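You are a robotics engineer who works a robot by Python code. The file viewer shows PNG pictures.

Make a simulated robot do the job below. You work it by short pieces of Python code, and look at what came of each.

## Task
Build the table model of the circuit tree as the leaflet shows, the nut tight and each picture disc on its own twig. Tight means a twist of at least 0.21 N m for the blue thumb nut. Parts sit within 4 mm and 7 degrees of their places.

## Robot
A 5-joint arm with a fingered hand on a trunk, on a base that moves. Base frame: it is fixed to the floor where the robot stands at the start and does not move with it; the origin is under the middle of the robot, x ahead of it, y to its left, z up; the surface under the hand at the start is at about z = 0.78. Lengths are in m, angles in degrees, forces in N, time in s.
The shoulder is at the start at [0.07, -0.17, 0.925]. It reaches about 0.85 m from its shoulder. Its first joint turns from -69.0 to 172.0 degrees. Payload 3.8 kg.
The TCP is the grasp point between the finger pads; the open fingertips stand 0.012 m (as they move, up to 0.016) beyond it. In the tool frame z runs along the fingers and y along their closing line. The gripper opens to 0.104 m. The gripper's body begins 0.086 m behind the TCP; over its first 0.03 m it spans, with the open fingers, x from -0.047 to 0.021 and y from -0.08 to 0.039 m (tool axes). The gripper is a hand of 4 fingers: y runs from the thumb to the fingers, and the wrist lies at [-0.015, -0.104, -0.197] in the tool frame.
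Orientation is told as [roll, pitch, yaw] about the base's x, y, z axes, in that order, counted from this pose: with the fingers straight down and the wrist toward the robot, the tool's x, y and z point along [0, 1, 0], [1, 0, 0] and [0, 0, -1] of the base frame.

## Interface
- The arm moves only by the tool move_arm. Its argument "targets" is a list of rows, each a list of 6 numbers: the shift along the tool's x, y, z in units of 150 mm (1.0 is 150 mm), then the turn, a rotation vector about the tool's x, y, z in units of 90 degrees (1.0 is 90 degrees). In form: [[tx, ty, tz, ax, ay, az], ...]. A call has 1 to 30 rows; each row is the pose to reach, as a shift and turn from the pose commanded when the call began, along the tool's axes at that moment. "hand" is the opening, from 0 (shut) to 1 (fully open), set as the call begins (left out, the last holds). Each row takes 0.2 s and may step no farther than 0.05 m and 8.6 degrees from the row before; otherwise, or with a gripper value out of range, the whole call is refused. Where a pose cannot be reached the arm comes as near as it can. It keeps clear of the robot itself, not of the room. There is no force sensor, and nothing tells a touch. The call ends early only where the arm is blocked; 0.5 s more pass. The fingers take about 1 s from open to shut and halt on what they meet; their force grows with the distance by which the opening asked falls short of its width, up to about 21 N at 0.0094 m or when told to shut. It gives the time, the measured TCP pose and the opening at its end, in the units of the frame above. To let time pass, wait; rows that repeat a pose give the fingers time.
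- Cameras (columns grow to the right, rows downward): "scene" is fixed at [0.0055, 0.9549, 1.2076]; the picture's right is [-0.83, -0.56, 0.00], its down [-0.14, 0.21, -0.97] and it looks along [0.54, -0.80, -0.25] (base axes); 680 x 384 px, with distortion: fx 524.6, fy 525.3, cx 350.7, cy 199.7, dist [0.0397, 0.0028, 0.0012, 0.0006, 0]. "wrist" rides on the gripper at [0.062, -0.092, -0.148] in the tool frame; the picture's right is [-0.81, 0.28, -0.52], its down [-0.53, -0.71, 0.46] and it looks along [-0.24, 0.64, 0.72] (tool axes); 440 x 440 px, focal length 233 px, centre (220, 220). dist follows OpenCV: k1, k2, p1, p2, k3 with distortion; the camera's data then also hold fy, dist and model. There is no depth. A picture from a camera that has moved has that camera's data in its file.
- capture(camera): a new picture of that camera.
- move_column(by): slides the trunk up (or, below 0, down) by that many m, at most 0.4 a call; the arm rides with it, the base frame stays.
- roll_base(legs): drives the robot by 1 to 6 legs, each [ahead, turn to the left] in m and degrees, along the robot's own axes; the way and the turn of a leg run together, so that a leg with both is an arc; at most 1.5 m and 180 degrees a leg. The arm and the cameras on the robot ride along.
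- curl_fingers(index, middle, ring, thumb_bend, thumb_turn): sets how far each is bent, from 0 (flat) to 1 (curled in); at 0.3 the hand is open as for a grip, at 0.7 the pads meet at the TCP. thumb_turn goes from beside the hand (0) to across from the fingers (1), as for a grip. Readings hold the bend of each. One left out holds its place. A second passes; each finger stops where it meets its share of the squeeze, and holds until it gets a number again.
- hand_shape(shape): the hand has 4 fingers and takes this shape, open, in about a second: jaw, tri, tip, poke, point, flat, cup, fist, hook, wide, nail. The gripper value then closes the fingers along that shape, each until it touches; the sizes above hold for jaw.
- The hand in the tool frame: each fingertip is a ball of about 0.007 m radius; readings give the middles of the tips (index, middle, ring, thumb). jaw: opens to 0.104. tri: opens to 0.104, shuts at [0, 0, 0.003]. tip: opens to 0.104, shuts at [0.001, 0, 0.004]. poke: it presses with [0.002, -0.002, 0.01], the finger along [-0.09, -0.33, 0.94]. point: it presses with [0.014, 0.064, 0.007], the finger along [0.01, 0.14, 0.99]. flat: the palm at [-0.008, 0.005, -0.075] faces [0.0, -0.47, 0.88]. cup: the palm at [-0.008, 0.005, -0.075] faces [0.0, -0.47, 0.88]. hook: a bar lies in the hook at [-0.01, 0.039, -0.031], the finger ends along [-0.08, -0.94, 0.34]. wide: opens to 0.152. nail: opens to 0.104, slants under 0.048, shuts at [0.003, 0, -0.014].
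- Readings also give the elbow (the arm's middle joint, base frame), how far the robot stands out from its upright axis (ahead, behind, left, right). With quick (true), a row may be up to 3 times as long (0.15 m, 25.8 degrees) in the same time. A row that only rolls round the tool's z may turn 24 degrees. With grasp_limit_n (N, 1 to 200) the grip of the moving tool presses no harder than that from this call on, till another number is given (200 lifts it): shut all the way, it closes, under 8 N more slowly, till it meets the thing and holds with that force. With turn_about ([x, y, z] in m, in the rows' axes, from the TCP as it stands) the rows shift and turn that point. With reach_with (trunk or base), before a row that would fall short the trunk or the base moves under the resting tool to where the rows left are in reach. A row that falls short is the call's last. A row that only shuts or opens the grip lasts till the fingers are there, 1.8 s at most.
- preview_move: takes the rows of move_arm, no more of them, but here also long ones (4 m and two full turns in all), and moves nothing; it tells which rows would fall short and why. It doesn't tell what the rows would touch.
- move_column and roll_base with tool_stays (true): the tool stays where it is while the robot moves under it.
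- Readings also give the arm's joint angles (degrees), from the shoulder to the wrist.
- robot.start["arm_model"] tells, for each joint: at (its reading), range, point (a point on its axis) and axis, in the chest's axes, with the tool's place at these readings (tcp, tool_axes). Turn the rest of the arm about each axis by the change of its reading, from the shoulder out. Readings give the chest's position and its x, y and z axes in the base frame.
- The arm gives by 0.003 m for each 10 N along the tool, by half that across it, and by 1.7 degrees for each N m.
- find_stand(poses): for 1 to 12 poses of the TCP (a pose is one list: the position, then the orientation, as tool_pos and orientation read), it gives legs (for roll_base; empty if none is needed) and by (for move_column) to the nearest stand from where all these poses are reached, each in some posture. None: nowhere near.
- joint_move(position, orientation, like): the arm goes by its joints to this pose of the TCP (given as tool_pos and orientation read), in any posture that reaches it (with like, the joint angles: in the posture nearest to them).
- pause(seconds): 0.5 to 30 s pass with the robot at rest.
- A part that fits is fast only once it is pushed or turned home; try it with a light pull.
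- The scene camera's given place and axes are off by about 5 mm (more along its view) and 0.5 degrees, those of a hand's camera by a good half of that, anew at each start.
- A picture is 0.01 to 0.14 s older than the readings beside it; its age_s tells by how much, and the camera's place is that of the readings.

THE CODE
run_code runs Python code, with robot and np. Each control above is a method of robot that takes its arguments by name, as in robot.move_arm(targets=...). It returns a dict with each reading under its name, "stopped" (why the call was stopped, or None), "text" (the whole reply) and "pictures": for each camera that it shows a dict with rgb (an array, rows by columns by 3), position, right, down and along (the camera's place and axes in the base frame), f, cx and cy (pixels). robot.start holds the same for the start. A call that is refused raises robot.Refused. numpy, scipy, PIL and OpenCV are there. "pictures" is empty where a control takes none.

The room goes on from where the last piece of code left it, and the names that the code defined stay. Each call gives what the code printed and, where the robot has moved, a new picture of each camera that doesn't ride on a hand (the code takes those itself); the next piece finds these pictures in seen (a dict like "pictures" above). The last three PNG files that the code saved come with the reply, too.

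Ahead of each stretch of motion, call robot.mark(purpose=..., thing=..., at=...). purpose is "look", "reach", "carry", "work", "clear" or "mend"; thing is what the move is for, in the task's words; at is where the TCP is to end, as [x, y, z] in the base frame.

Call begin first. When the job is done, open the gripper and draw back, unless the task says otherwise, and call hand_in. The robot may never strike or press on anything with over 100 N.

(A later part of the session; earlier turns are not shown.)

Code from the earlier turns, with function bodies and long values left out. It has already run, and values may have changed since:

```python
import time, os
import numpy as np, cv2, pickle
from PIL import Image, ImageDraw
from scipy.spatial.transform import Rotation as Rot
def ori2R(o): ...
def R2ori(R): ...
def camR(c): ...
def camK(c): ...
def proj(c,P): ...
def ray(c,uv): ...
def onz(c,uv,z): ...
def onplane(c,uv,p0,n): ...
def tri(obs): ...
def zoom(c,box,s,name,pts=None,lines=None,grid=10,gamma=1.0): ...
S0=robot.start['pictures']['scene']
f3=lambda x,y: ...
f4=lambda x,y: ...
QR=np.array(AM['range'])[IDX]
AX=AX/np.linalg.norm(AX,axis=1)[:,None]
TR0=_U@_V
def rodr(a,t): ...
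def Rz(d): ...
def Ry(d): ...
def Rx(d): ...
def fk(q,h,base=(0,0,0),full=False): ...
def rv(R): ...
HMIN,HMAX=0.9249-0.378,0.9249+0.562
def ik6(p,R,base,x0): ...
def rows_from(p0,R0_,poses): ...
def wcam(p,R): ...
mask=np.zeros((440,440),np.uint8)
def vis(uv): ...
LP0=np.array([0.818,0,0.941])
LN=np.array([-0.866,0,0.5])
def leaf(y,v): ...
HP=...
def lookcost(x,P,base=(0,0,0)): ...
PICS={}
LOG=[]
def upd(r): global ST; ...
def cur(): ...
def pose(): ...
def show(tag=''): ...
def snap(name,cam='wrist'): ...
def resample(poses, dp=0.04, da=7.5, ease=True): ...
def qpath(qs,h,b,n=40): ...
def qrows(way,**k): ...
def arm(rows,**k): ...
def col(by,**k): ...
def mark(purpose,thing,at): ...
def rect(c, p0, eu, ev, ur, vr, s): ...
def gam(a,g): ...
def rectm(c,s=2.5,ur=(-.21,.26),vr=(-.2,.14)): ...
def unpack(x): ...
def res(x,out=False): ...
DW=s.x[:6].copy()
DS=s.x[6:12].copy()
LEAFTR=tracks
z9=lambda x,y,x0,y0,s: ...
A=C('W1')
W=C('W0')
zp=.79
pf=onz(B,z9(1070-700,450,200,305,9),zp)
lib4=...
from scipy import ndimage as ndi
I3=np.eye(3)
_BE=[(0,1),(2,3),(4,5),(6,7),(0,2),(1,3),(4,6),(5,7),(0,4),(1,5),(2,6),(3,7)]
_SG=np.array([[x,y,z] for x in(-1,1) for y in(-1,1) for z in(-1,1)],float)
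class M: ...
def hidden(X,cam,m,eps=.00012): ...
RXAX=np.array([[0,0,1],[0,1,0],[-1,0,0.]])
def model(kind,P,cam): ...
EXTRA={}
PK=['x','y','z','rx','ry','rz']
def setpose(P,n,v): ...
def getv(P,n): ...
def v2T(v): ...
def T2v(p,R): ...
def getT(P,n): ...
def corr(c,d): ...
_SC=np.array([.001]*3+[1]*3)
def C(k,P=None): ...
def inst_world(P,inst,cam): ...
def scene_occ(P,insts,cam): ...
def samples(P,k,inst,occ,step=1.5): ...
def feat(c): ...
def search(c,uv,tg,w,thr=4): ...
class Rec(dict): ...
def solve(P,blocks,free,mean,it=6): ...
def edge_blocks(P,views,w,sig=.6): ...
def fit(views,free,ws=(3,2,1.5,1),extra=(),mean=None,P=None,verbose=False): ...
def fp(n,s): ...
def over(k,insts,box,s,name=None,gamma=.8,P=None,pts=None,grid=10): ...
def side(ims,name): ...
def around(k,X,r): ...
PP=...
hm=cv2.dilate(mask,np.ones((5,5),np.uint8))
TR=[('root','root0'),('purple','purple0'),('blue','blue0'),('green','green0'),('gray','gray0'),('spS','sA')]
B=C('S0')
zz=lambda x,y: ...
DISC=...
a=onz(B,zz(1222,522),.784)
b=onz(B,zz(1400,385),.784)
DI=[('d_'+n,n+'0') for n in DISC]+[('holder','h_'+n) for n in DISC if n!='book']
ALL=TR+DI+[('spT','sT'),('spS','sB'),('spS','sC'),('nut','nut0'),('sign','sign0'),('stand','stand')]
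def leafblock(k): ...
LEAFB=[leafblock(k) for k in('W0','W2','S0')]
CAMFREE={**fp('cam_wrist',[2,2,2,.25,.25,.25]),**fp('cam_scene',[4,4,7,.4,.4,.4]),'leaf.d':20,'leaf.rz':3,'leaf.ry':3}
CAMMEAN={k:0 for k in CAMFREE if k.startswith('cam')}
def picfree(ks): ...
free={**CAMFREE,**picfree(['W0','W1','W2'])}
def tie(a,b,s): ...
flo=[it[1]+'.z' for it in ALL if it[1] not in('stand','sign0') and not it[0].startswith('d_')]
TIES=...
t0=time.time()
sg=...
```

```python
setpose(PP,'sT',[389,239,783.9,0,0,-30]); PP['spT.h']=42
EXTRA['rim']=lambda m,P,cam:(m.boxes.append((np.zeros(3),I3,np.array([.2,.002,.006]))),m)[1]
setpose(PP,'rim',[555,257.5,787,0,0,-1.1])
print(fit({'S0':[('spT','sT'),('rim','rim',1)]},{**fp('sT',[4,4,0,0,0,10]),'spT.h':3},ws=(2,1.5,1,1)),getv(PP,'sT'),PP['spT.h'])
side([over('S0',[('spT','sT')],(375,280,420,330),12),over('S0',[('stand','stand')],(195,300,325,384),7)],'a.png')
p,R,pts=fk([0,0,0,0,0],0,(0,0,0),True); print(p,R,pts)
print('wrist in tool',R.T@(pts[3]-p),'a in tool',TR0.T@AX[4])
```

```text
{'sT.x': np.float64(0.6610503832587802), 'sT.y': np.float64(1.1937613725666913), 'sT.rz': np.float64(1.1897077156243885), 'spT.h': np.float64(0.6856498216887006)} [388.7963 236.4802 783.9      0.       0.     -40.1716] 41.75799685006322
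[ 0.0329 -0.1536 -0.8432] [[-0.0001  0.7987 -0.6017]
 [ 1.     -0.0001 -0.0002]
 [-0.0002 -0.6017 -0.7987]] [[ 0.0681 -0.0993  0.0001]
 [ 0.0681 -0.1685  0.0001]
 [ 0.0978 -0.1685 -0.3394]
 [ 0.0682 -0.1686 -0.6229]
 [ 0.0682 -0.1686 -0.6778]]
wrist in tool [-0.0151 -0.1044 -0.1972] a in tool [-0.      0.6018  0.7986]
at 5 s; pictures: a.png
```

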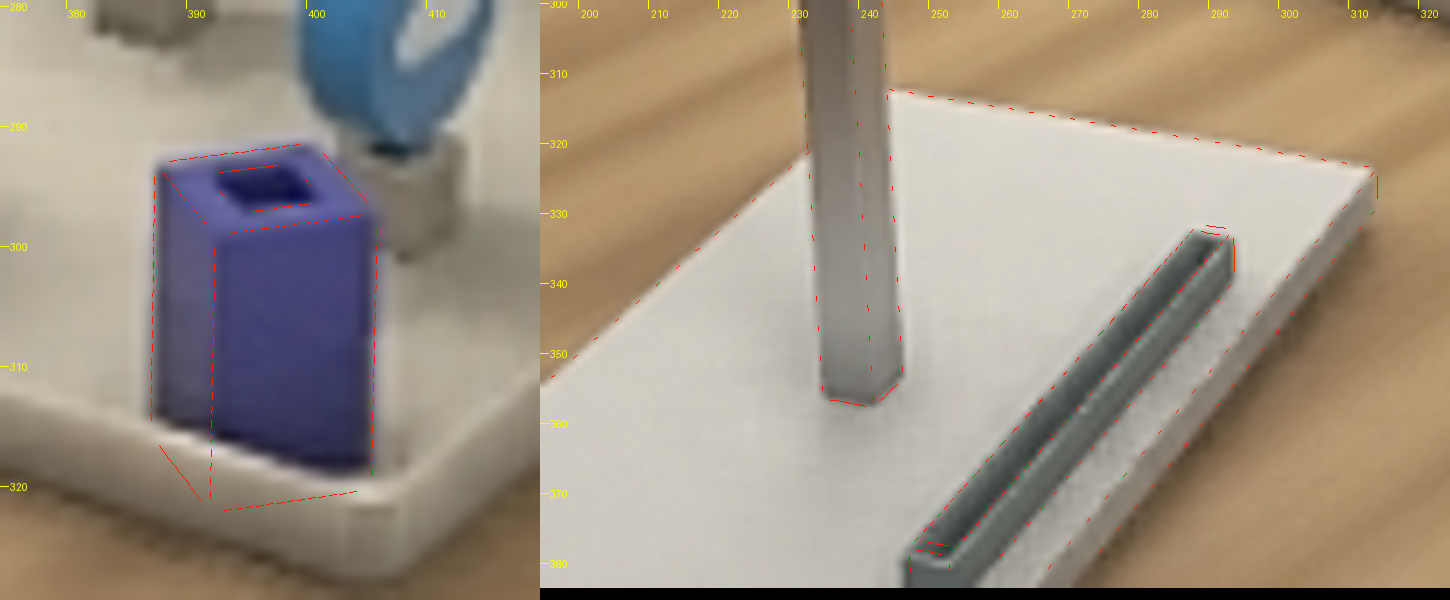

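```python
lib5 = r'''
SH=np.array([0.0681,-0.1685,0.0001]); WT=np.array([-0.0151,-0.1044,-0.1972]); AT=np.array([0,0.6018,0.7986])
_E=np.array([0.0297,0.3395]); _F=np.array([-0.0296,0.2835]); _L1=np.linalg.norm(_E); _L2=np.linalg.norm(_F)
_off=np.arctan2(_E[0],_E[1])-np.arctan2(_F[0],_F[1])
def aik(p,R,bx,by,th,h):
    # closed form, broadcast over base and trunk; gives joints and the tilt that is left over (deg)
    bx,by,th,h=np.broadcast_arrays(*[np.asarray(v,float) for v in(bx,by,th,h)]); t=np.radians(th); c,s=np.cos(t),np.sin(t)
    loc=lambda v:np.stack([c*v[0]+s*v[1],-s*v[0]+c*v[1],v[2]+0*c],-1)
    Wp=p+R@WT; W=loc([Wp[0]-bx,Wp[1]-by,Wp[2]-h])-SH; a=loc(R@AT); tx=loc(R[:,0])
    d2=(W*W).sum(-1); ce=(d2-_L1**2-_L2**2)/(2*_L1*_L2); ok=np.abs(ce)<=1
    q4=np.arccos(np.clip(ce,-1,1))+_off
    f=_E[0]+_F[0]*np.cos(q4)+_F[1]*np.sin(q4); u=_E[1]-_F[0]*np.sin(q4)+_F[1]*np.cos(q4)
    s2=-W[...,1]/u; ok&=np.abs(s2)<=1; q2=np.arcsin(np.clip(s2,-1,1))
    q1=np.arctan2(W[...,0],-W[...,2])-np.arctan2(f,u*np.cos(q2))
    s1,c1,s2,c2=np.sin(q1),np.cos(q1),np.sin(q2),np.cos(q2)
    ef=np.stack([c1,0*c1,s1],-1); eu=np.stack([s1*c2,-s2,-c1*c2],-1); ey=np.stack([s1*s2,c2,-c1*s2],-1)
    e=np.degrees(np.arcsin(np.clip((a*ey).sum(-1),-1,1))); pa=np.arctan2((a*ef).sum(-1),(a*eu).sum(-1)); q6=pa-q4
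    q6=(q6+np.pi)%(2*np.pi)-np.pi
    fx=ef*np.cos(pa)[...,None]-eu*np.sin(pa)[...,None]
    q7=np.arctan2((tx*fx).sum(-1),(tx*ey).sum(-1))
    q=np.degrees(np.stack([q1,q2,q4,q6,q7],-1)); mg=np.minimum(q-QR[:,0],QR[:,1]-q); mg[...,2]-=16
    return q,e,np.where(ok,mg.min(-1),-99)
def curves(p,R,bx=0,by=0,ths=np.arange(-40,130,2.),mg=2):
    hs=np.arange(HMIN,HMAX,.005); q,e,m=aik(p,R,bx,by,np.array(ths)[:,None],hs[None]); out=[]
    for i,j in zip(*np.nonzero((e[:,1:]*e[:,:-1]<=0)&(m[:,1:]>mg)&(m[:,:-1]>mg))): out.append(np.r_[ths[i],hs[j],q[i,j]])
    return np.array(out)
'''
open('lib5.py','w').write(lib5); exec(lib5)
for qq in([100,10,40,-80,20],[60,-15,70,-30,-60]):
    p,R=fk(qq,.9,(.1,.05,30)); print(aik(p,R,.1,.05,30,.9))
def summ(cv):
    if not len(cv): return '-'
    return 'th %d..%d'%(cv[:,0].min(),cv[:,0].max())+' '+' '.join(str(np.round(cv[i]*[1,100,1,1,1,1,1]).astype(int).tolist()) for i in sorted({0,len(cv)//2,len(cv)-1}))
for n,p,yaw in [('post',(.518,.471,1.06),15),('root',(.5575,-.188,.82),-2),('purple',(.675,.049,.797),-1),('blue',(.614,.09,.797),-1),('cloud',(.406,.162,.83),-1),('sign',(.404,-.231,.81),-1)]:
    for roll in(0,20,30,40):
        print(n,roll,summ(curves(np.array(p),ori2R([roll,0,yaw]))))
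ims=[]
for k in('S0','S1'):
    st=PICS[k]['st']; p=np.array(st['tool_pos']); R=ori2R(st['orientation']); c=C(k)
    im=rect(c,p,-R[:,1],-R[:,2],(-.1,.16),(-.03,.24),3); d=Image.fromarray(gam(im,.6)); dd=ImageDraw.Draw(d)
    for y in np.arange(-.14,.1,.02):
        for z in np.arange(-.22,.03,.02):
            X,Y=(-y+.1)*3000,(.24+z)*3000; dd.ellipse([X-1.5,Y-1.5,X+1.5,Y+1.5],fill=(255,0,0) if abs(y)<1e-6 or abs(z)<1e-6 else (255,255,0))
    ims.append(d)
side(ims,'a.png')
```

```text
(array([ 99.9758,  10.0078,  40.0404, -80.0083,  19.9927]), np.float64(0.0005335874640510112), array(22.0404))
(array([ 59.9888, -14.9894,  70.011 , -29.9954, -60.0087]), np.float64(0.003237847902989994), array(8.0106))
post 0 th 84..86 [84, 142, 22, 34, 91, -97, 60] [86, 147, 17, 35, 86, -89, 65]
post 20 th 68..72 [68, 123, 46, 19, 100, -108, 51] [70, 139, 26, 20, 95, -85, 59] [72, 145, 21, 22, 90, -76, 63]
post 30 th 34..62 [34, 92, 104, -20, 37, -94, 50] [42, 86, 114, -11, 28, -95, 50] [62, 143, 25, 10, 89, -68, 57]
post 40 th 34..94 [34, 96, 87, -20, 62, -97, 53] [46, 100, 76, -8, 81, -105, 52] [94, 144, -41, 82, 102, -42, 162]
root 0 th -10..48 [-10, 147, 28, -5, 31, -23, -7] [44, 131, -56, 78, 105, -41, 116] [48, 141, -37, 49, 84, -32, 86]
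root 20 th 32..52 [32, 126, -50, 83, 104, -21, 122] [42, 136, -43, 58, 86, -11, 103] [52, 148, -28, 40, 49, 10, 90]
root 30 th 26..56 [26, 122, -46, 87, 105, -11, 127] [42, 137, -39, 54, 76, 5, 104] [56, 148, -23, 38, 27, 34, 95]
root 40 th 24..54 [24, 120, -41, 83, 102, 0, 128] [40, 135, -37, 54, 72, 17, 109] [54, 144, -24, 40, 29, 43, 102]
purple 0 th 34..116 [34, 115, 26, 20, 94, -89, 31] [54, 142, 7, 31, 54, -40, 57] [116, 141, -51, 37, 29, -3, 141]
purple 20 th -6..80 [-6, 128, 44, -19, 31, -37, 10] [4, 114, 37, -13, 74, -72, 16] [80, 145, -17, 41, 28, 6, 106]
purple 30 th 58..74 [58, 122, -46, 82, 94, -22, 144] [66, 134, -31, 55, 71, -10, 119] [74, 143, -15, 41, 31, 13, 107]
purple 40 th 52..70 [52, 118, -38, 80, 96, -16, 143] [62, 133, -25, 51, 66, 1, 117] [70, 141, -12, 41, 29, 24, 109]
blue 0 th 40..108 [40, 107, 26, 23, 114, -110, 36] [74, 143, -20, 40, 70, -45, 91] [108, 142, -56, 43, 63, -29, 141]
blue 20 th 8..68 [8, 140, 33, -10, 28, -21, 18] [62, 145, -9, 32, 56, -18, 83] [68, 135, -32, 50, 86, -33, 111]
blue 30 th 4..64 [4, 92, 49, -20, 99, -105, 25] [58, 121, -45, 80, 109, -37, 141] [64, 147, -6, 31, 39, 4, 89]
blue 40 th 50..64 [50, 114, -38, 85, 114, -32, 146] [58, 133, -24, 45, 82, -13, 109] [64, 146, -6, 31, 34, 17, 95]
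cloud 0 th 100..102 [100, 133, -61, 50, 125, -86, 141] [102, 134, -62, 50, 124, -84, 144]
cloud 20 -
cloud 30 th 18..20 [18, 142, -11, -18, 84, -29, 18] [20, 146, -8, -15, 75, -22, 23]
cloud 40 -
sign 0 th -30..22 [-30, 130, 0, -20, 102, -70, -35] [-24, 123, 2, -16, 116, -85, -27] [22, 140, -33, 33, 102, -37, 49]
sign 20 th 12..36 [12, 122, -54, 88, 126, -28, 110] [24, 133, -49, 55, 106, -16, 87] [36, 147, -37, 34, 69, 6, 73]
sign 30 th 10..40 [10, 121, -49, 82, 120, -14, 109] [26, 135, -48, 51, 95, 1, 90] [40, 147, -37, 33, 57, 24, 82]
sign 40 th 8..46 [8, 119, -48, 83, 117, -2, 115] [28, 136, -46, 48, 85, 18, 95] [46, 147, -31, 30, 33, 48, 89]
at 5 s; pictures: a.png
```

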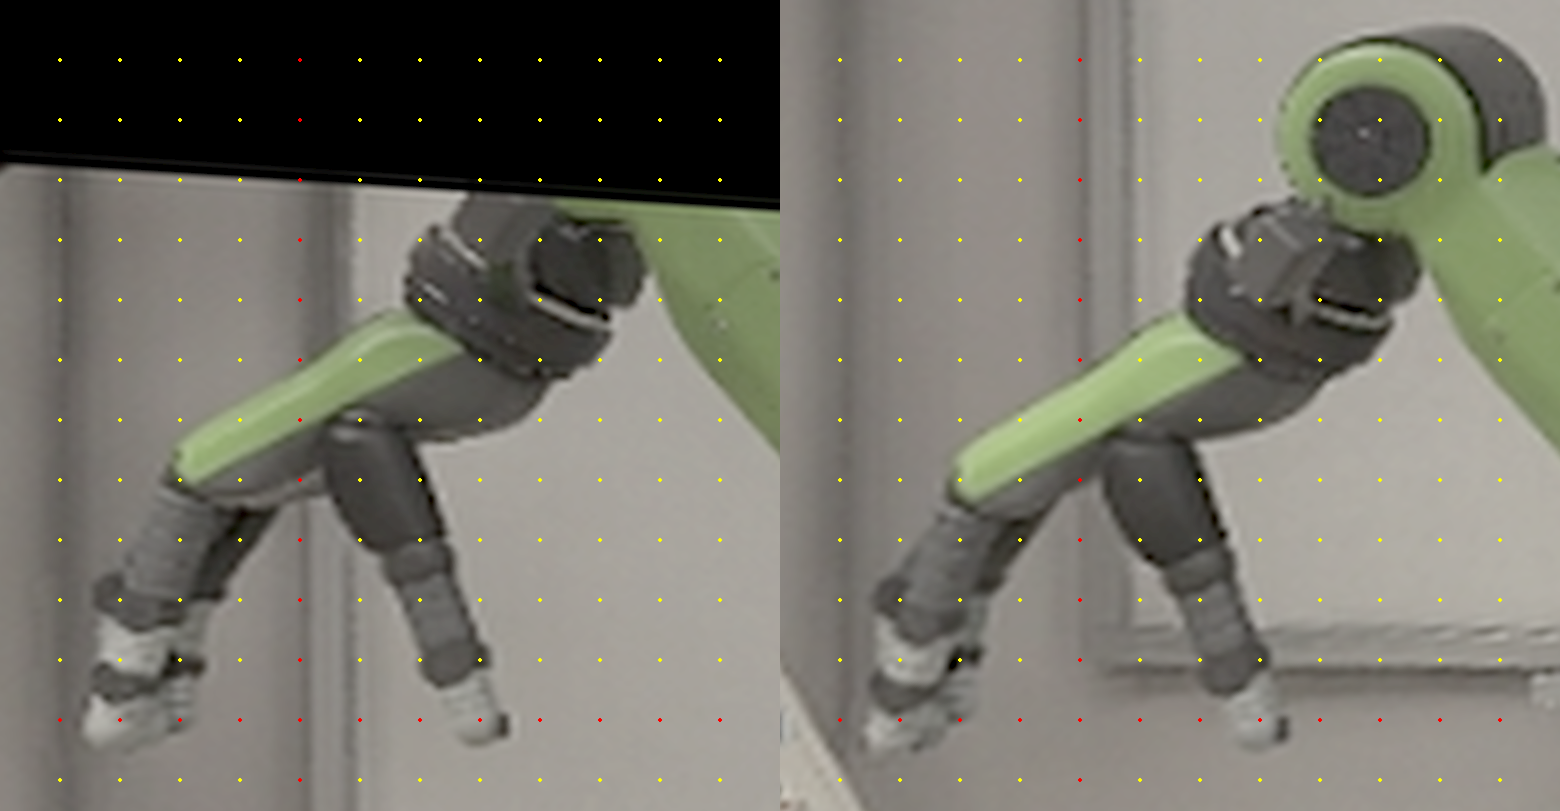

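```python
B=C('S0'); W=C('W0'); A=C('W1')
print('marker tray end',tri([(B,(434.5,167.5)),(W,f3(772,1212)),(A,f3(1105,1265))]))
print('board corner',tri([(B,(379,157.5)),(W,f3(890,890))]))
for a in [(535,232),(365,384),(0,325),(200,252),(365,203)]: print('table',a,onz(B,a,.78))
for a in [f3(765,950),f3(695,1315),f3(0,300)]: print('table w',onz(W,a,.78))
for n,a in [('NL',f4(1025,885)),('FL',f4(405,690)),('NR',f4(1467,530))]: print('tray',n,onz(B,a,.793))
print('tray FR',onz(A,f3(848,958),.793),'cube',onz(B,(388.3,216),.796))
for a in [(517,342),(520,262),(470,384)]: print('shelf',onplane(B,a,[.36,0,0],[1,0,0]))
for a in [(400,165),(600,189)]: print('wall',onplane(B,a,[0,-.55,0],[0,1,0]))
print(robot.find_stand(poses=[[.5575,-.188,.82,28,0,-2]])['text'])
print(robot.find_stand(poses=[[.518,.471,1.08,0,0,15],[.518,.471,1.0,0,0,15]])['text'])
side([zoom(C('W1'),(52,205,92,243),14,None),zoom(C('W1'),(110,276,145,310),14,None),zoom(C('S0'),(220,162,245,200),14,None,grid=5,gamma=.7)],'a.png')
```

```text
marker tray end (array([ 0.5856, -0.3236,  0.925 ]), [[-0.9, 0.8], [-0.5, 0.0], [4.0, 3.3]])
board corner (array([ 0.8023, -0.3946,  0.923 ]), [[-1.4, -0.2], [0.3, 2.0]])
table (535, 232) [ 0.3214 -0.373   0.78  ]
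table (365, 384) [0.3369 0.4187 0.78  ]
table (0, 325) [0.9339 0.6058 0.78  ]
table (200, 252) [0.9245 0.1959 0.78  ]
table (365, 203) [ 0.8337 -0.3742  0.78  ]
table w [ 0.7814 -0.3906  0.78  ]
table w [ 0.5344 -0.3886  0.78  ]
table w [0.9389 0.3973 0.78  ]
tray NL [0.3628 0.2516 0.793 ]
tray FL [0.7204 0.2413 0.793 ]
tray NR [ 0.35   -0.3071  0.793 ]
tray FR [ 0.7084 -0.3093  0.793 ] cube [ 0.6778 -0.2449  0.796 ]
shelf [ 0.36   -0.4377  0.4254]
shelf [ 0.36   -0.402   0.6803]
shelf [ 0.36   -0.0656  0.4989]
wall [ 0.8086 -0.55    0.873 ]
wall [ 0.2093 -0.55    0.8716]
legs: [[0.0, -90.0], [-0.075, 0.0], [0.0, 90.0]]
by: 0.1
legs: [[0.0, -71.6], [-0.4743, 0.0], [0.0, 86.6]]
by: 0.5
at 5 s; pictures: scene, a.png
```

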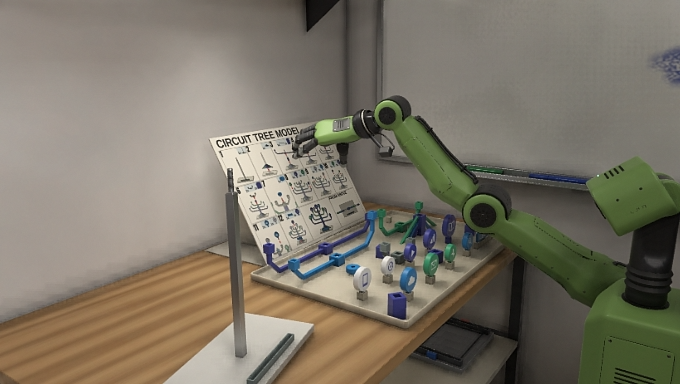

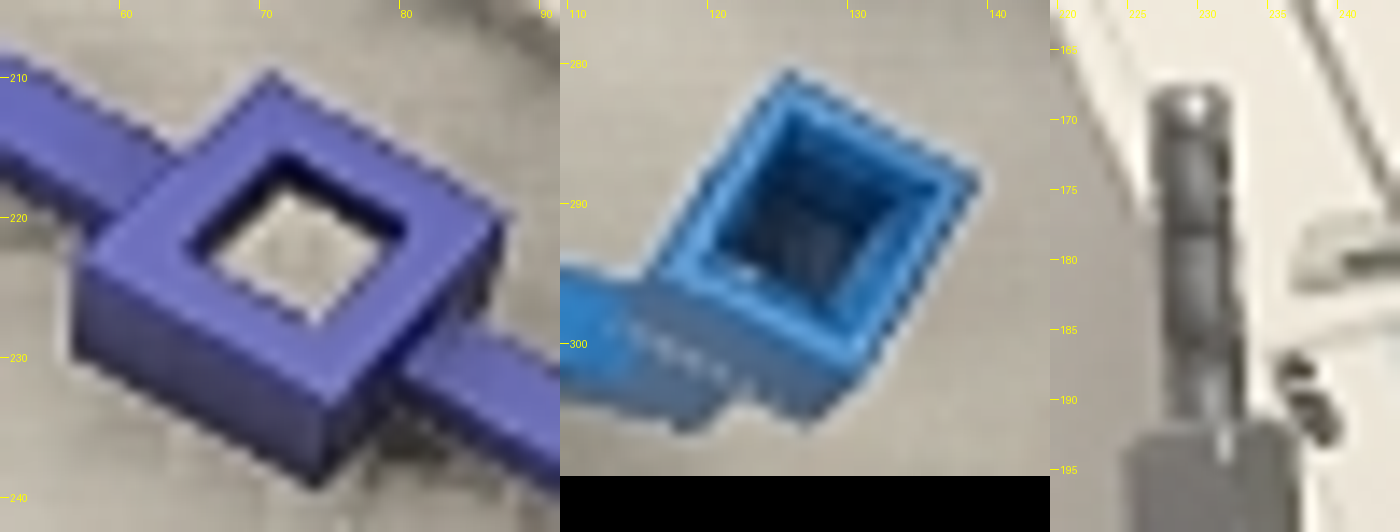

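```python
lib6 = r'''
WALL=-.39; TEDGE=.325
FOOT=np.array([[.29,.309],[.29,-.309],[-.272,.309],[-.272,-.309]])
def base_clear(bx,by,th):
    t=np.radians(th); c,s=np.cos(t),np.sin(t)
    X=np.stack([bx+c*f[0]-s*f[1] for f in FOOT]); Y=np.stack([by+s*f[0]+c*f[1] for f in FOOT])
    return Y.min(0)-WALL,TEDGE-X.max(0)
def elbow_w(q,bx,by,th,h):
    q=np.radians(q); s1,c1,s2,c2=np.sin(q[...,0]),np.cos(q[...,0]),np.sin(q[...,1]),np.cos(q[...,1])
    e=SH+_E[0]*np.stack([c1,0*c1,s1],-1)+_E[1]*np.stack([s1*c2,-s2,-c1*c2],-1); t=np.radians(th); c,s=np.cos(t),np.sin(t)
    return np.stack([bx+c*e[...,0]-s*e[...,1],by+s*e[...,0]+c*e[...,1],h+e[...,2]],-1)
def stands(p,R,xs=np.arange(-.45,.11,.025),ys=np.arange(-.05,.8,.025),ths=np.arange(-50,140,2.),mg=3,dz=(0,0),tcl=-1):
    X,Y,T=[v.ravel() for v in np.meshgrid(xs,ys,ths,indexing='ij')]
    a,b=base_clear(X,Y,T); Wp=p+R@WT; t=np.radians(T)
    d=np.hypot(Wp[0]-X-SH[0]*np.cos(t)+SH[1]*np.sin(t),Wp[1]-Y-SH[0]*np.sin(t)-SH[1]*np.cos(t))
    k=(a>.03)&(b>tcl)&(d<.62); X,Y,T=X[k],Y[k],T[k]
    hs=np.arange(HMIN+.02-dz[0],HMAX-dz[1],.02); q,e,m=aik(p,R,X[:,None],Y[:,None],T[:,None],hs[None])
    i,j=np.nonzero((e[:,1:]*e[:,:-1]<=0)&(m[:,1:]>0)&(m[:,:-1]>0)); h=hs[j]+.02*e[i,j]/(e[i,j]-e[i,j+1])
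    i2,j2=np.nonzero((np.abs(e)<.15)&(m>0)); i=np.r_[i,i2]; h=np.r_[h,hs[j2]]
    X,Y,T=X[i],Y[i],T[i]; q,e,m=aik(p,R,X,Y,T,h); E=elbow_w(q,X,Y,T,h)
    k=(m>mg)&(E[:,1]>WALL+.13)&((E[:,2]+dz[0]>.95)|(E[:,0]<.24))&~((q[:,1]<-5)&(q[:,0]<25))
    return np.c_[X,Y,T,h,q][k]
'''
open('lib6.py','w').write(lib6); exec(lib6)
T={'post':((.518,.471,1.10),15,(-.28,0)),'root':((.5575,-.188,.82),-2,(0,0)),'purple':((.675,.049,.797),-1,(0,0)),'blue':((.614,.09,.797),-1,(0,0)),'green':((.608,-.185,.797),-1,(0,0)),'sT':((.389,.236,.81),-40,(0,0)),'sT2':((.389,.236,.81),50,(0,0)),'sA':((.554,0,.8),11,(0,0))}
def panel(S,title):
    im=Image.new('RGB',(420,300),'white'); d=ImageDraw.Draw(im); d.text((5,2),title,fill='black')
    for y in np.arange(0,.81,.2): d.line([(400-y*440,12),(400-y*440,300)],fill=(220,220,220)); d.text((400-y*440,288),'%.1f'%y,fill='black')
    for x in np.arange(-.4,.11,.1): d.line([(0,60-x*440),(420,60-x*440)],fill=(220,220,220)); d.text((0,60-x*440),'%.1f'%x,fill='black')
    for s in S[np.argsort(-S[:,3])]:
        X,Y=400-s[1]*440,60-s[0]*440; u=(s[3]-.55)/.95; t=np.radians(s[2]); d.line([(X,Y),(X-6*np.sin(t),Y-6*np.cos(t))],fill=(int(255*u),int(200*(1-abs(2*u-1))),int(255*(1-u))))
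    return im
im=Image.new('RGB',(1680,1200)); SS={}
for i,(n,(p,yaw,dz)) in enumerate(T.items()):
    for j,roll in enumerate((28,0)):
        S=stands(np.array(p),ori2R([roll,0,yaw]),dz=dz); SS[n,roll]=S; im.paste(panel(S,'%s roll %d n=%d'%(n,roll,len(S))),(420*(i%4),300*(2*(i//4)+j)))
im.save('a.png')
```

```text
at 5 s; pictures: a.png
```

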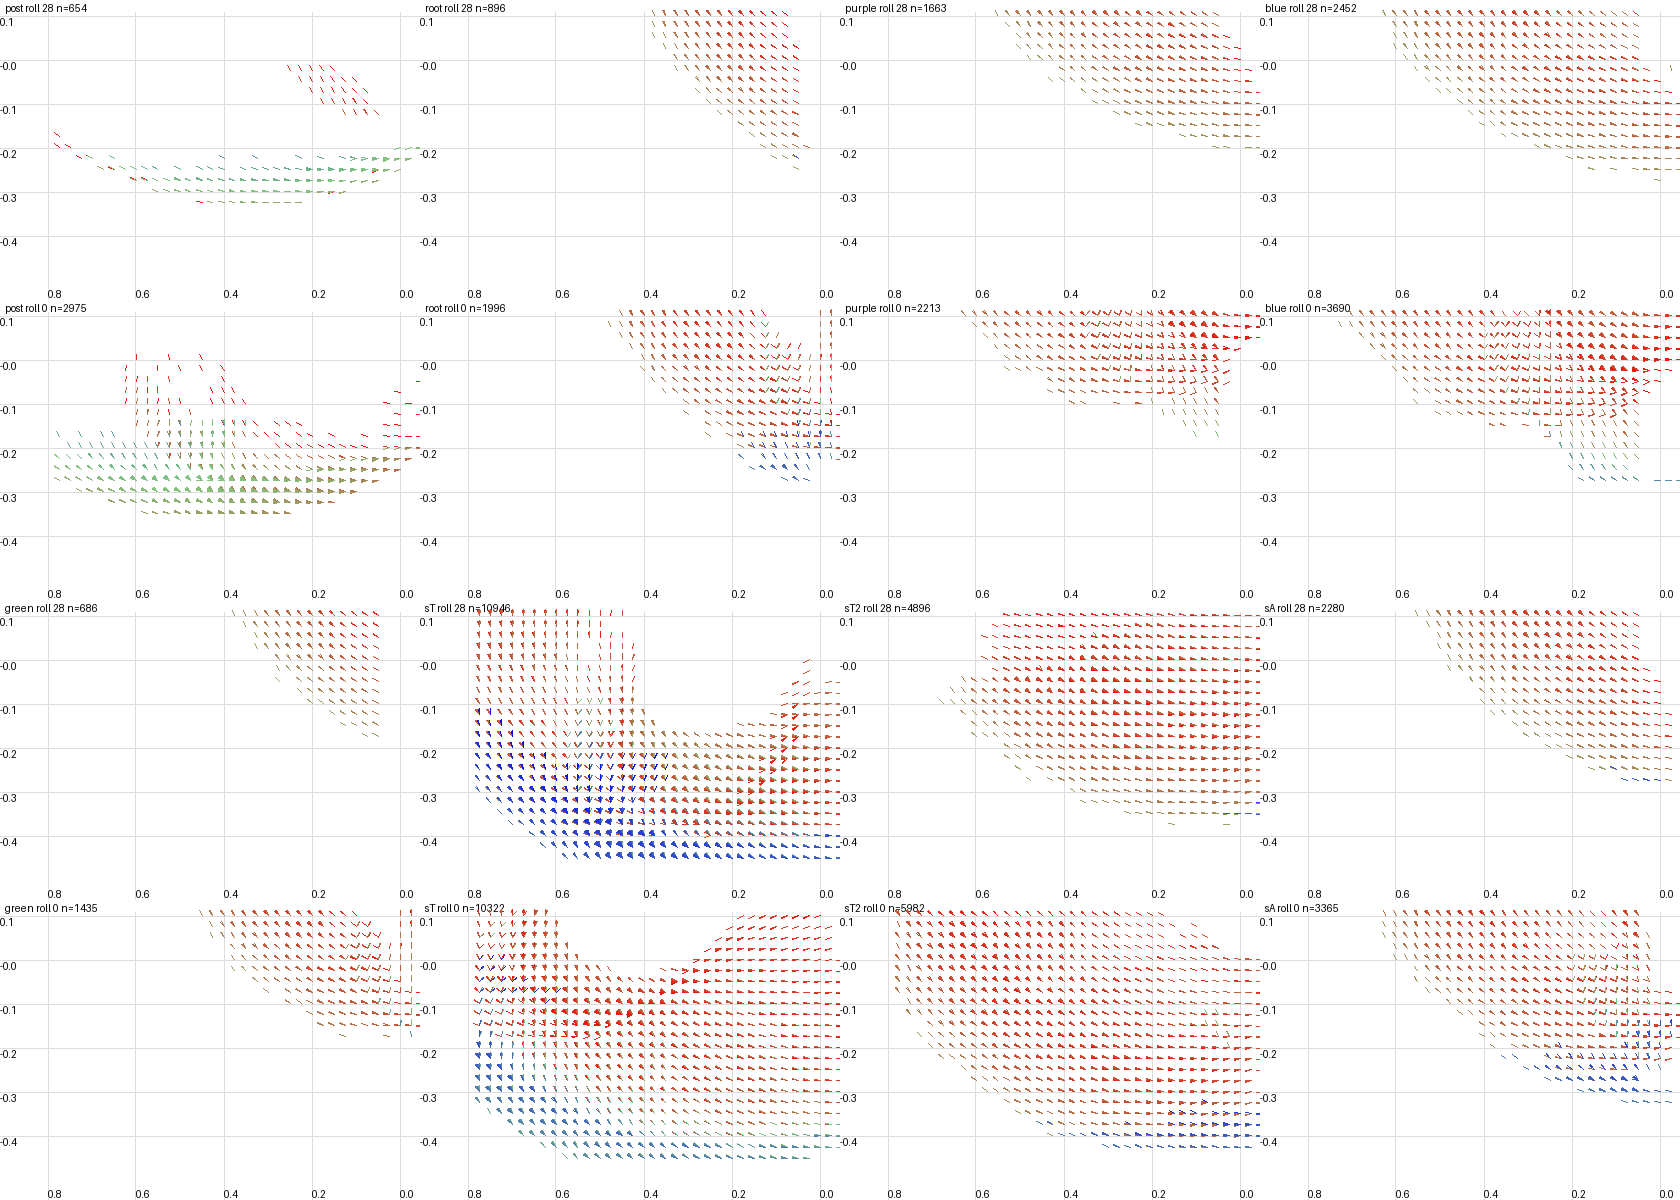

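```python
print('dark',tri([(B,(307.5,32)),(W,f3(1233,293))]))
for a in [(337,2),(306,0)]: print(onplane(B,a,[.93,0,0],[1,0,0]))
for n,(p,yaw,dz) in T.items():
    for bx,by in[(-.08,.1),(-.04,.14)]:
        cv=curves(np.array(p),ori2R([28,0,yaw]),bx,by,np.arange(-40,130,1.))
        print(n,(bx,by),summ(cv))
for qq in([0,0,110,-113,-70],[5,0,105,-113,-75]):
    p,R=fk(qq,1.43); c=wcam(p,R); X=np.array([[.29,-.31,.2],[.29,.31,.2],[-.27,-.31,.2],[-.27,.31,.2],[-.6,0,0],[.44,-.03,.81],[.45,-.25,.81],[.33,-.1,.78]]); uv=proj(c,X); print(p,c['position'],uv.round(),vis(uv).round())
```

```text
dark (array([ 0.9257, -0.2238,  1.2796]), [[-0.1, -0.3], [-0.5, 0.6]])
[ 0.93   -0.3703  1.3666]
[ 0.93   -0.2263  1.3597]
post (-0.08, 0.1) th 24..55 [24, 108, 82, -20, 59, -97, 37] [34, 148, 36, -9, 68, -60, 31] [55, 88, 110, 13, 48, -112, 36]
post (-0.04, 0.14) th 24..48 [24, 103, 83, -20, 73, -111, 38] [34, 147, 26, -10, 87, -69, 29] [48, 80, 130, 5, 21, -105, 37]
root (-0.08, 0.1) th 32..56 [32, 123, -48, 86, 74, 14, 129] [44, 131, -43, 67, 56, 24, 118] [56, 136, -34, 54, 26, 41, 112]
root (-0.04, 0.14) th 25..52 [25, 122, -48, 89, 78, 16, 127] [39, 131, -43, 66, 57, 26, 114] [52, 136, -36, 53, 27, 44, 109]
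purple (-0.08, 0.1) th 40..76 [40, 58, 128, 37, 20, -101, 12] [60, 123, -46, 78, 66, 4, 141] [76, 132, -34, 56, 31, 23, 128]
purple (-0.04, 0.14) th 37..72 [37, 55, 130, 36, 26, -109, 10] [59, 129, -41, 67, 63, 6, 128] [72, 136, -28, 51, 27, 27, 118]
blue (-0.08, 0.1) th 54..74 [54, 122, -49, 86, 89, -15, 145] [64, 132, -36, 60, 68, -4, 123] [74, 141, -22, 46, 31, 17, 112]
blue (-0.04, 0.14) th 46..70 [46, 121, -46, 86, 97, -18, 138] [59, 135, -33, 54, 68, -3, 113] [70, 144, -20, 41, 28, 21, 105]
green (-0.08, 0.1) th 33..58 [33, 62, 135, 50, 21, -109, -8] [46, 124, -43, 73, 50, 29, 125] [58, 127, -40, 61, 26, 43, 121]
green (-0.04, 0.14) th 31..53 [31, 118, -45, 86, 67, 23, 128] [42, 125, -45, 72, 51, 31, 121] [53, 129, -38, 60, 27, 45, 116]
sT (-0.08, 0.1) -
sT (-0.04, 0.14) -
sT2 (-0.08, 0.1) th 59..92 [59, 123, -51, 84, 114, -7, 108] [76, 136, -48, 53, 88, 7, 90] [92, 148, -35, 34, 45, 33, 82]
sT2 (-0.04, 0.14) th 54..87 [54, 123, -53, 82, 120, -10, 102] [71, 136, -52, 51, 95, 5, 85] [87, 148, -40, 32, 55, 28, 77]
sA (-0.08, 0.1) th 42..70 [42, 122, -46, 84, 90, 1, 125] [56, 133, -40, 60, 66, 13, 110] [70, 141, -29, 45, 28, 36, 103]
sA (-0.04, 0.14) th 37..67 [37, 123, -47, 83, 93, 1, 120] [52, 135, -41, 57, 68, 15, 105] [67, 142, -30, 42, 27, 39, 99]
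[ 0.3366 -0.1967  0.9411] [ 0.2948 -0.1615  1.1195] [[163. 244.]
 [199.  87.]
 [ -3. 212.]
 [ 36.  31.]
 [-45. 114.]
 [295. 140.]
 [267. 291.]
 [207. 171.]] [ 63.  88.  -2.  32. -44.  13. -11.  34.]
[ 0.3686 -0.1989  0.9448] [ 0.3239 -0.1683  1.1234] [[153. 240.]
 [202.  88.]
 [-13. 193.]
 [ 45.  19.]
 [-43.  94.]
 [282. 141.]
 [241. 290.]
 [191. 164.]] [ 72.  89. -12.  20. -42.  15. -23.  50.]
at 5 s; pictures: none, as the robot has not moved
```

```python
qa=np.array([60,-5,72,-95,-57.]); qb=np.array([0,0,110,-111,-70.])
for q0_,q1_,h in[(cur()[0],qa,1.138),(qa,qb,1.43)]:
    P=qpath([q0_,q1_],h,(0,0,0)); print(P[-1][0],min((p+HP@R.T)[:,2].min() for p,R in P),max((p+HP@R.T)[:,0].max() for p,R in P))
mark('look','floor and wall beside the base',fk(qb,1.43)[0])
col(.4)
rows=qrows([qa]); print(len(rows),robot.preview_move(targets=rows)['text'][:200])
arm(rows); snap('W3'); snap('S3','scene')
col(1.43-cur()[1])
rows=qrows([qb]); t=robot.preview_move(targets=rows)['text']; print(len(rows),t[:300])
if t.startswith('every'):
    arm(rows); snap('W4'); snap('S4','scene'); print(ST['stands out'])
    zoom(PICS['W4'],(0,0,440,440),3,'b.png',grid=20,gamma=.7)
zoom(PICS['W3'],(0,0,440,440),3,'a.png',grid=20)
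```

```text
[ 0.7141 -0.1337  0.9669] 0.9319596481058636 0.8592700197298693
[ 0.3442 -0.1967  0.9399] 0.8854953884404188 0.798841397902369
col t 9.5 p [0.7791, -0.0436, 1.3096] o [-48.2, -15.3, 47.4] w 0.1036 q [116.9 -10.9  14.7 -61.8 -45. ] h 1.0797 base [0.0005, -0.0006, -0.0] stop the arm was blocked; the commanded pose is now the measured one
12 every row is in reach
fingertips at the last pose, as now bent (base frame): [[0.726, -0.082, 0.89], [0.74, -0.09, 0.897], [0.751, -0.097, 0.908], [0.654, -0.17, 0.917]]
arm t 12.8 p [0.6931, -0.1284, 0.9063] o [-27.3, 11.5, 48.7] w 0.1036 q [  57.7   -5.9   77.8 -100.4  -56.4] h 1.0788 base [0.0003, -0.0006, -0.0] stop None
col t 17.4 p [0.6926, -0.1275, 1.2557] o [-27.3, 11.5, 48.7] w 0.1036 q [  57.7   -5.9   77.9 -100.5  -56.4] h 1.4305 base [0.0003, -0.0006, -0.0] stop None
14 every row is in reach
fingertips at the last pose, as now bent (base frame): [[0.355, -0.154, 0.903], [0.371, -0.16, 0.901], [0.388, -0.163, 0.904], [0.33, -0.243, 0.975]]
arm t 20.9 p [0.3452, -0.1985, 0.9406] o [1.2, 37.5, 70.7] w 0.1036 q [  -0.2    0.1  110.7 -111.5  -70.1] h 1.4304 base [0.0003, -0.0006, -0.0] stop None
[0.414, 0.272, 0.309, 0.309]
at 21 s; pictures: scene, b.png, a.png
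```

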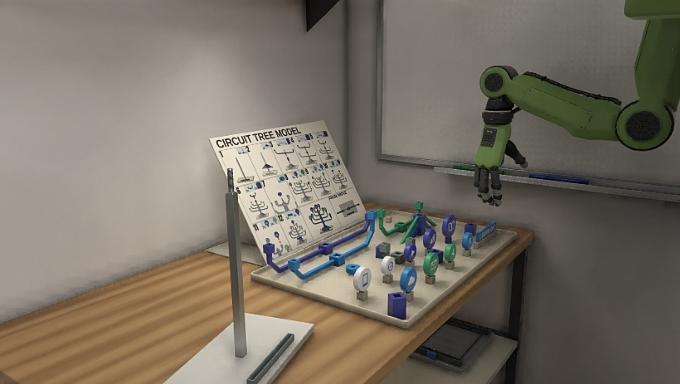

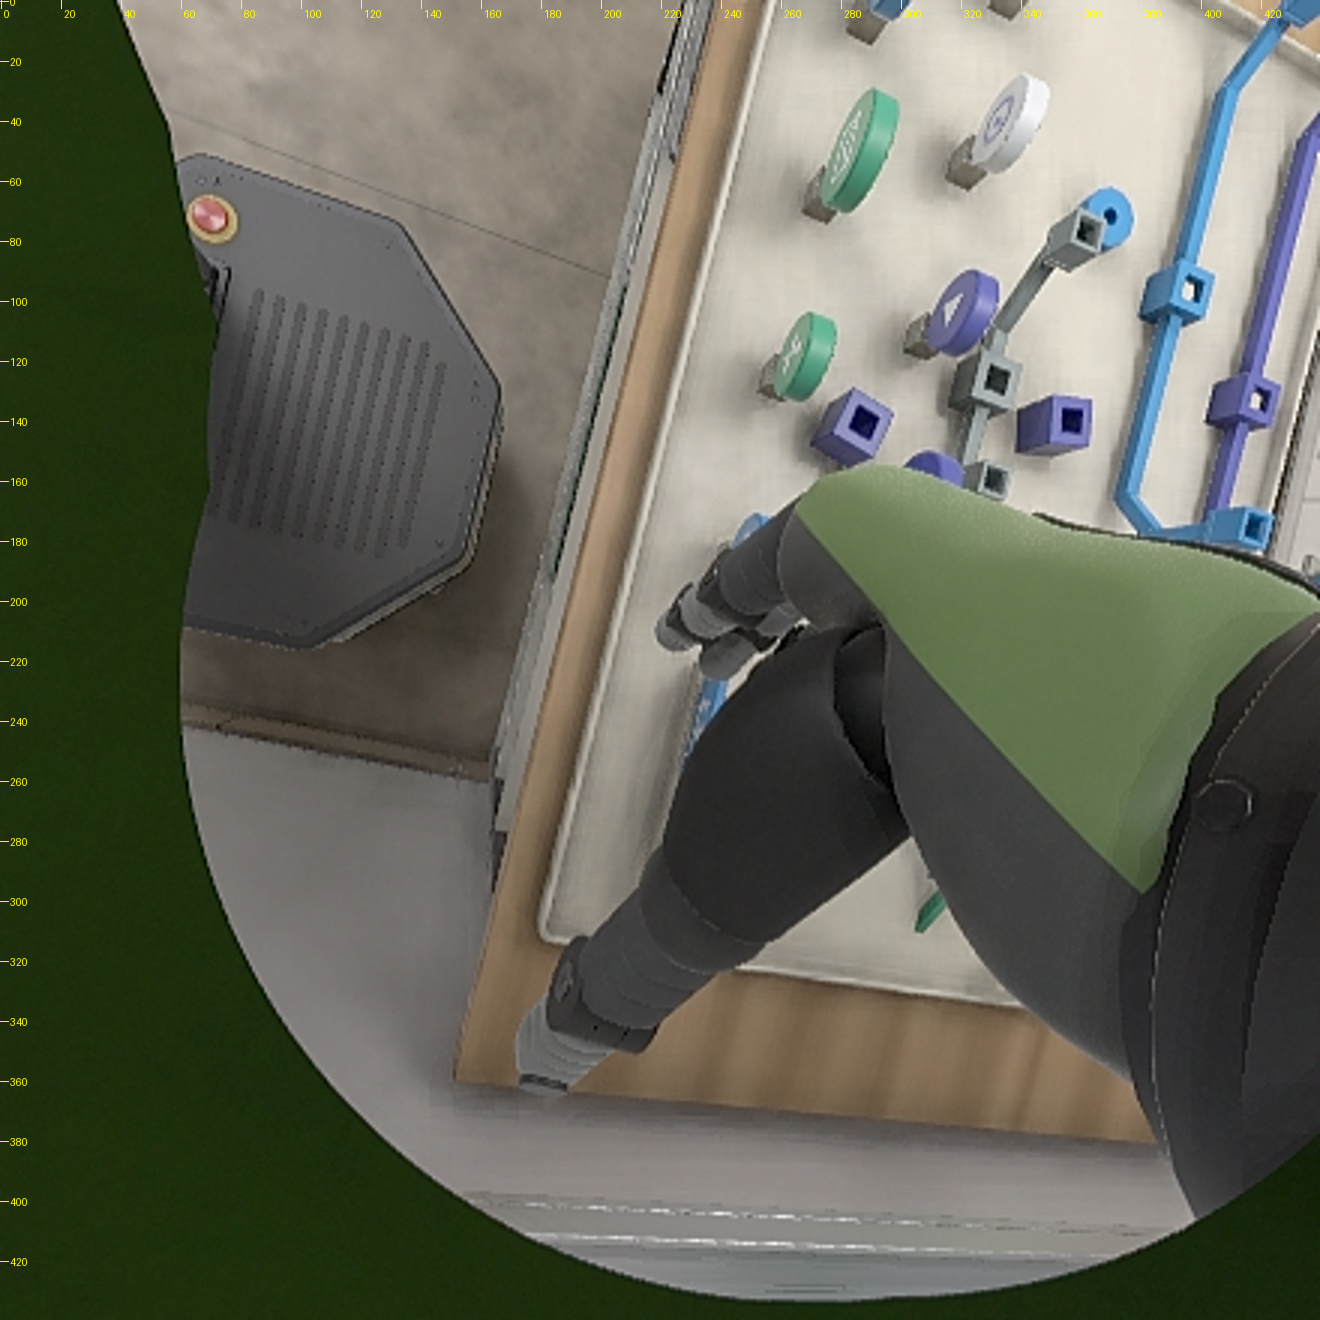

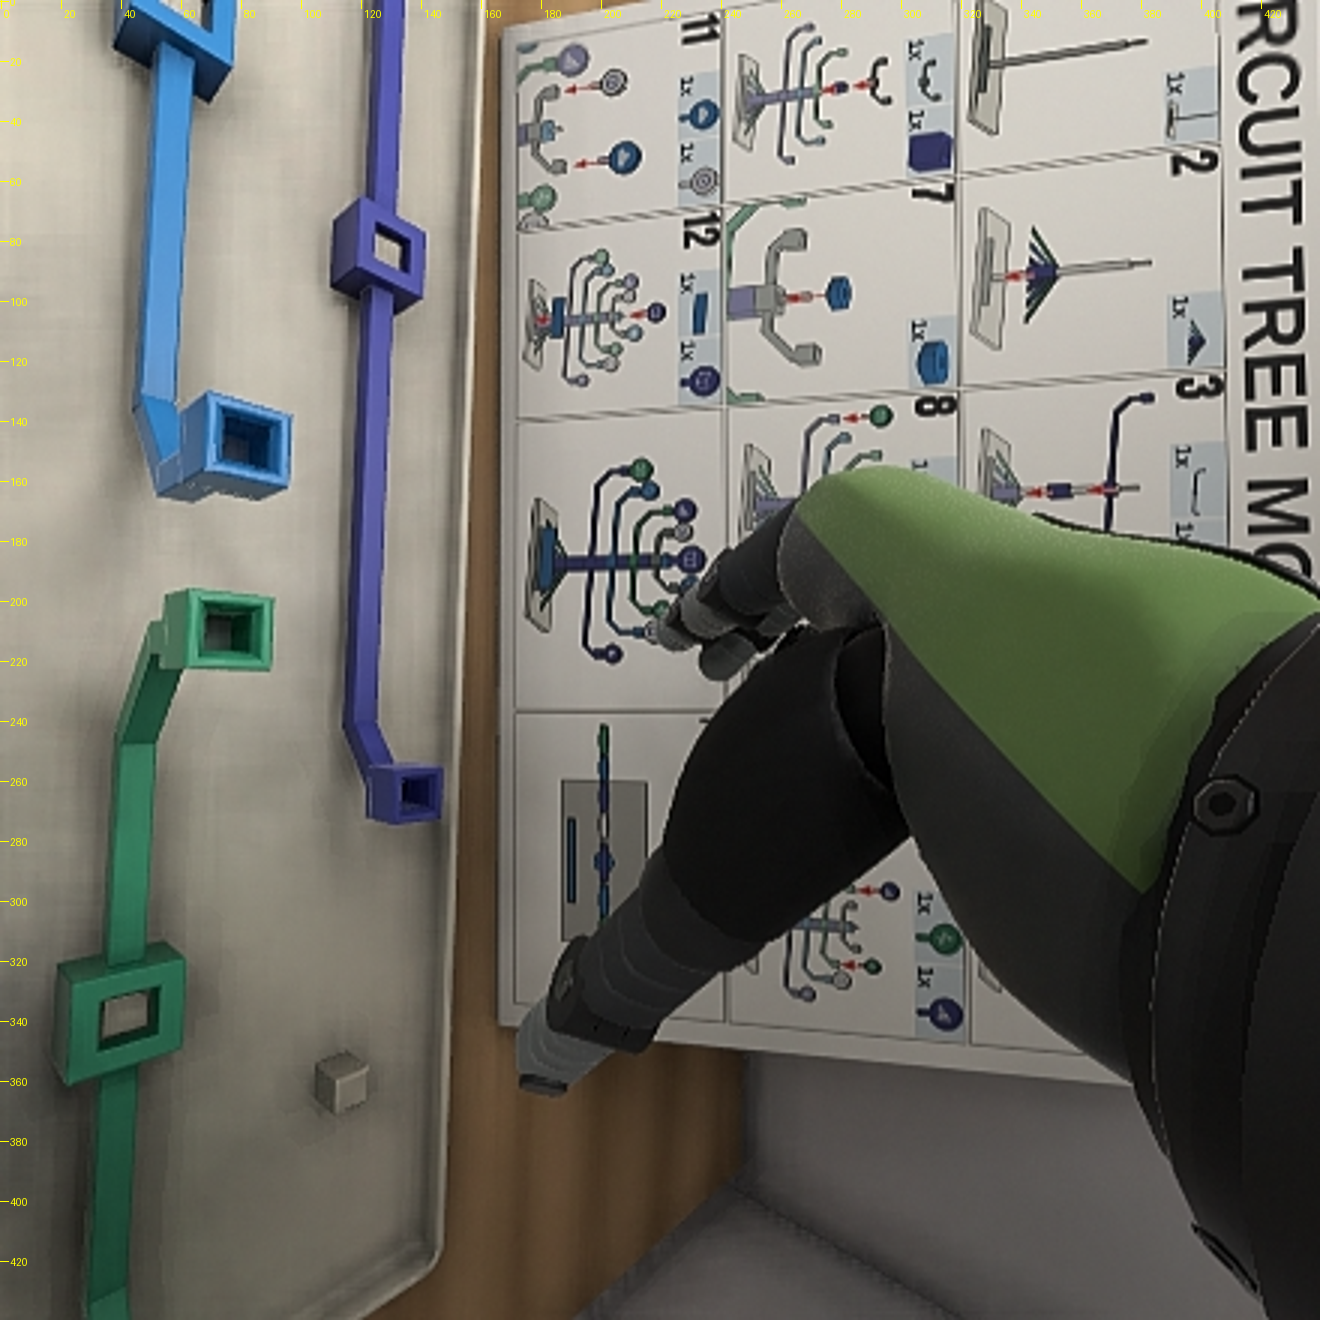

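```python
_arm,_col=arm,col
class Blocked(Exception): pass
def arm(rows,**k):
    r=_arm(rows,**k)
    if r['stopped']: raise Blocked(r['stopped'])
    return r
def col(by,**k):
    r=_col(by,**k)
    if r['stopped']: raise Blocked(r['stopped'])
    return r
print(LOG[3]['text'])
c=C('W4')
for z in(.2,.28,.34): print(z,[onz(c,f3(*a),z)[:2].round(3) for a in[(200,153),(402,222),(502,388),(470,567),(312,648),(185,632)]])
print('skirting',[onz(c,f3(*a),0).round(3) for a in[(190,703),(485,762)]],[onz(c,f3(*a),.07).round(3) for a in[(190,728),(485,783)]])
print('table',[onz(c,f3(*a),.78).round(3) for a in[(455,1078),(1150,1142),(712,0)]])
print('ledge',[onplane(c,f3(*a),[0,0,.925],[0,0,1]).round(3) for a in[(480,1195),(1170,1220),(540,1240),(1100,1255)]])
for k in('W3','W4'): PICS[k]['mask']=hm.copy()
g=PICS['W4']['rgb'].astype(int); PICS['W4']['mask']|=cv2.dilate(((g[...,2]<25)&(g[...,1]>g[...,0]+5)).astype(np.uint8),np.ones((5,5),np.uint8))
print([round(float(np.abs(PICS['S4']['rgb'][195:330,250:520].astype(int)-S0['rgb'][195:330,250:520]).mean()),2)])
p=onz(c,f3(866,415),.8105); setpose(PP,'sB',[p[0]*1000,p[1]*1000,783.9,0,0,-22])
side([over('W4',ALL,(240,0,440,200),5),over('W3',ALL,(0,0,160,400),3)],'a.png')
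zoom(C('S4'),(280,0,380,60),8,'b.png',gamma=.5)
```

```text
time_s: 9.5
tool_pos: [0.7791, -0.0436, 1.3096]
orientation: [-48.2, -15.3, 47.4]
width: 0.1036
shape: jaw
bend: [0.3, 0.3, 0.3, 0.3, 0.97]
fingertips: [[0.0057, 0.0585, 0.0023], [-0.0106, 0.0587, 0.0043], [-0.0274, 0.0592, -0.0002], [-0.0001, -0.0587, 0.002]]
joint angles: [116.9, -10.9, 0.0, 14.7, 0.0, -61.8, -45.0]
elbow: [0.3539, -0.1049, 1.2567]
trunk travel left (down, up): [-0.532, 0.408]
robot x, y, heading: [0.0005, -0.0006, -0.0]
stands out: [0.839, 0.272, 0.309, 0.309]
chest position: [0.0021, 0.0004, 1.0797]
chest axes: [[1.0, 0.0001, -0.0023], [-0.0001, 1.0, 0.0002], [0.0023, -0.0002, 1.0]]
stopped: the arm was blocked; the commanded pose is now the measured one
the hand was carried 0.028 m aside
0.2 [array([-0.128,  0.268]), array([0.09, 0.27]), array([0.243, 0.116]), array([ 0.252, -0.11 ]), array([ 0.095, -0.249]), array([-0.04 , -0.261])]
0.28 [array([-0.091,  0.23 ]), array([0.108, 0.232]), array([0.247, 0.091]), array([ 0.256, -0.115]), array([ 0.113, -0.242]), array([-0.011, -0.252])]
0.34 [array([-0.063,  0.202]), array([0.122, 0.204]), array([0.251, 0.073]), array([ 0.259, -0.118]), array([ 0.126, -0.236]), array([ 0.012, -0.246])]
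skirting [array([-0.088, -0.379,  0.   ]), array([ 0.329, -0.388,  0.   ])] [array([-0.058, -0.398,  0.07 ]), array([ 0.333, -0.404,  0.07 ])]
table [array([ 0.325, -0.382,  0.78 ]), array([ 0.75 , -0.391,  0.78 ]), array([0.331, 0.141, 0.78 ])]
ledge [array([ 0.326, -0.319,  0.925]), array([ 0.569, -0.32 ,  0.925]), array([ 0.345, -0.331,  0.925]), array([ 0.542, -0.333,  0.925])]
[2.08]
at 21 s; pictures: a.png, b.png
```

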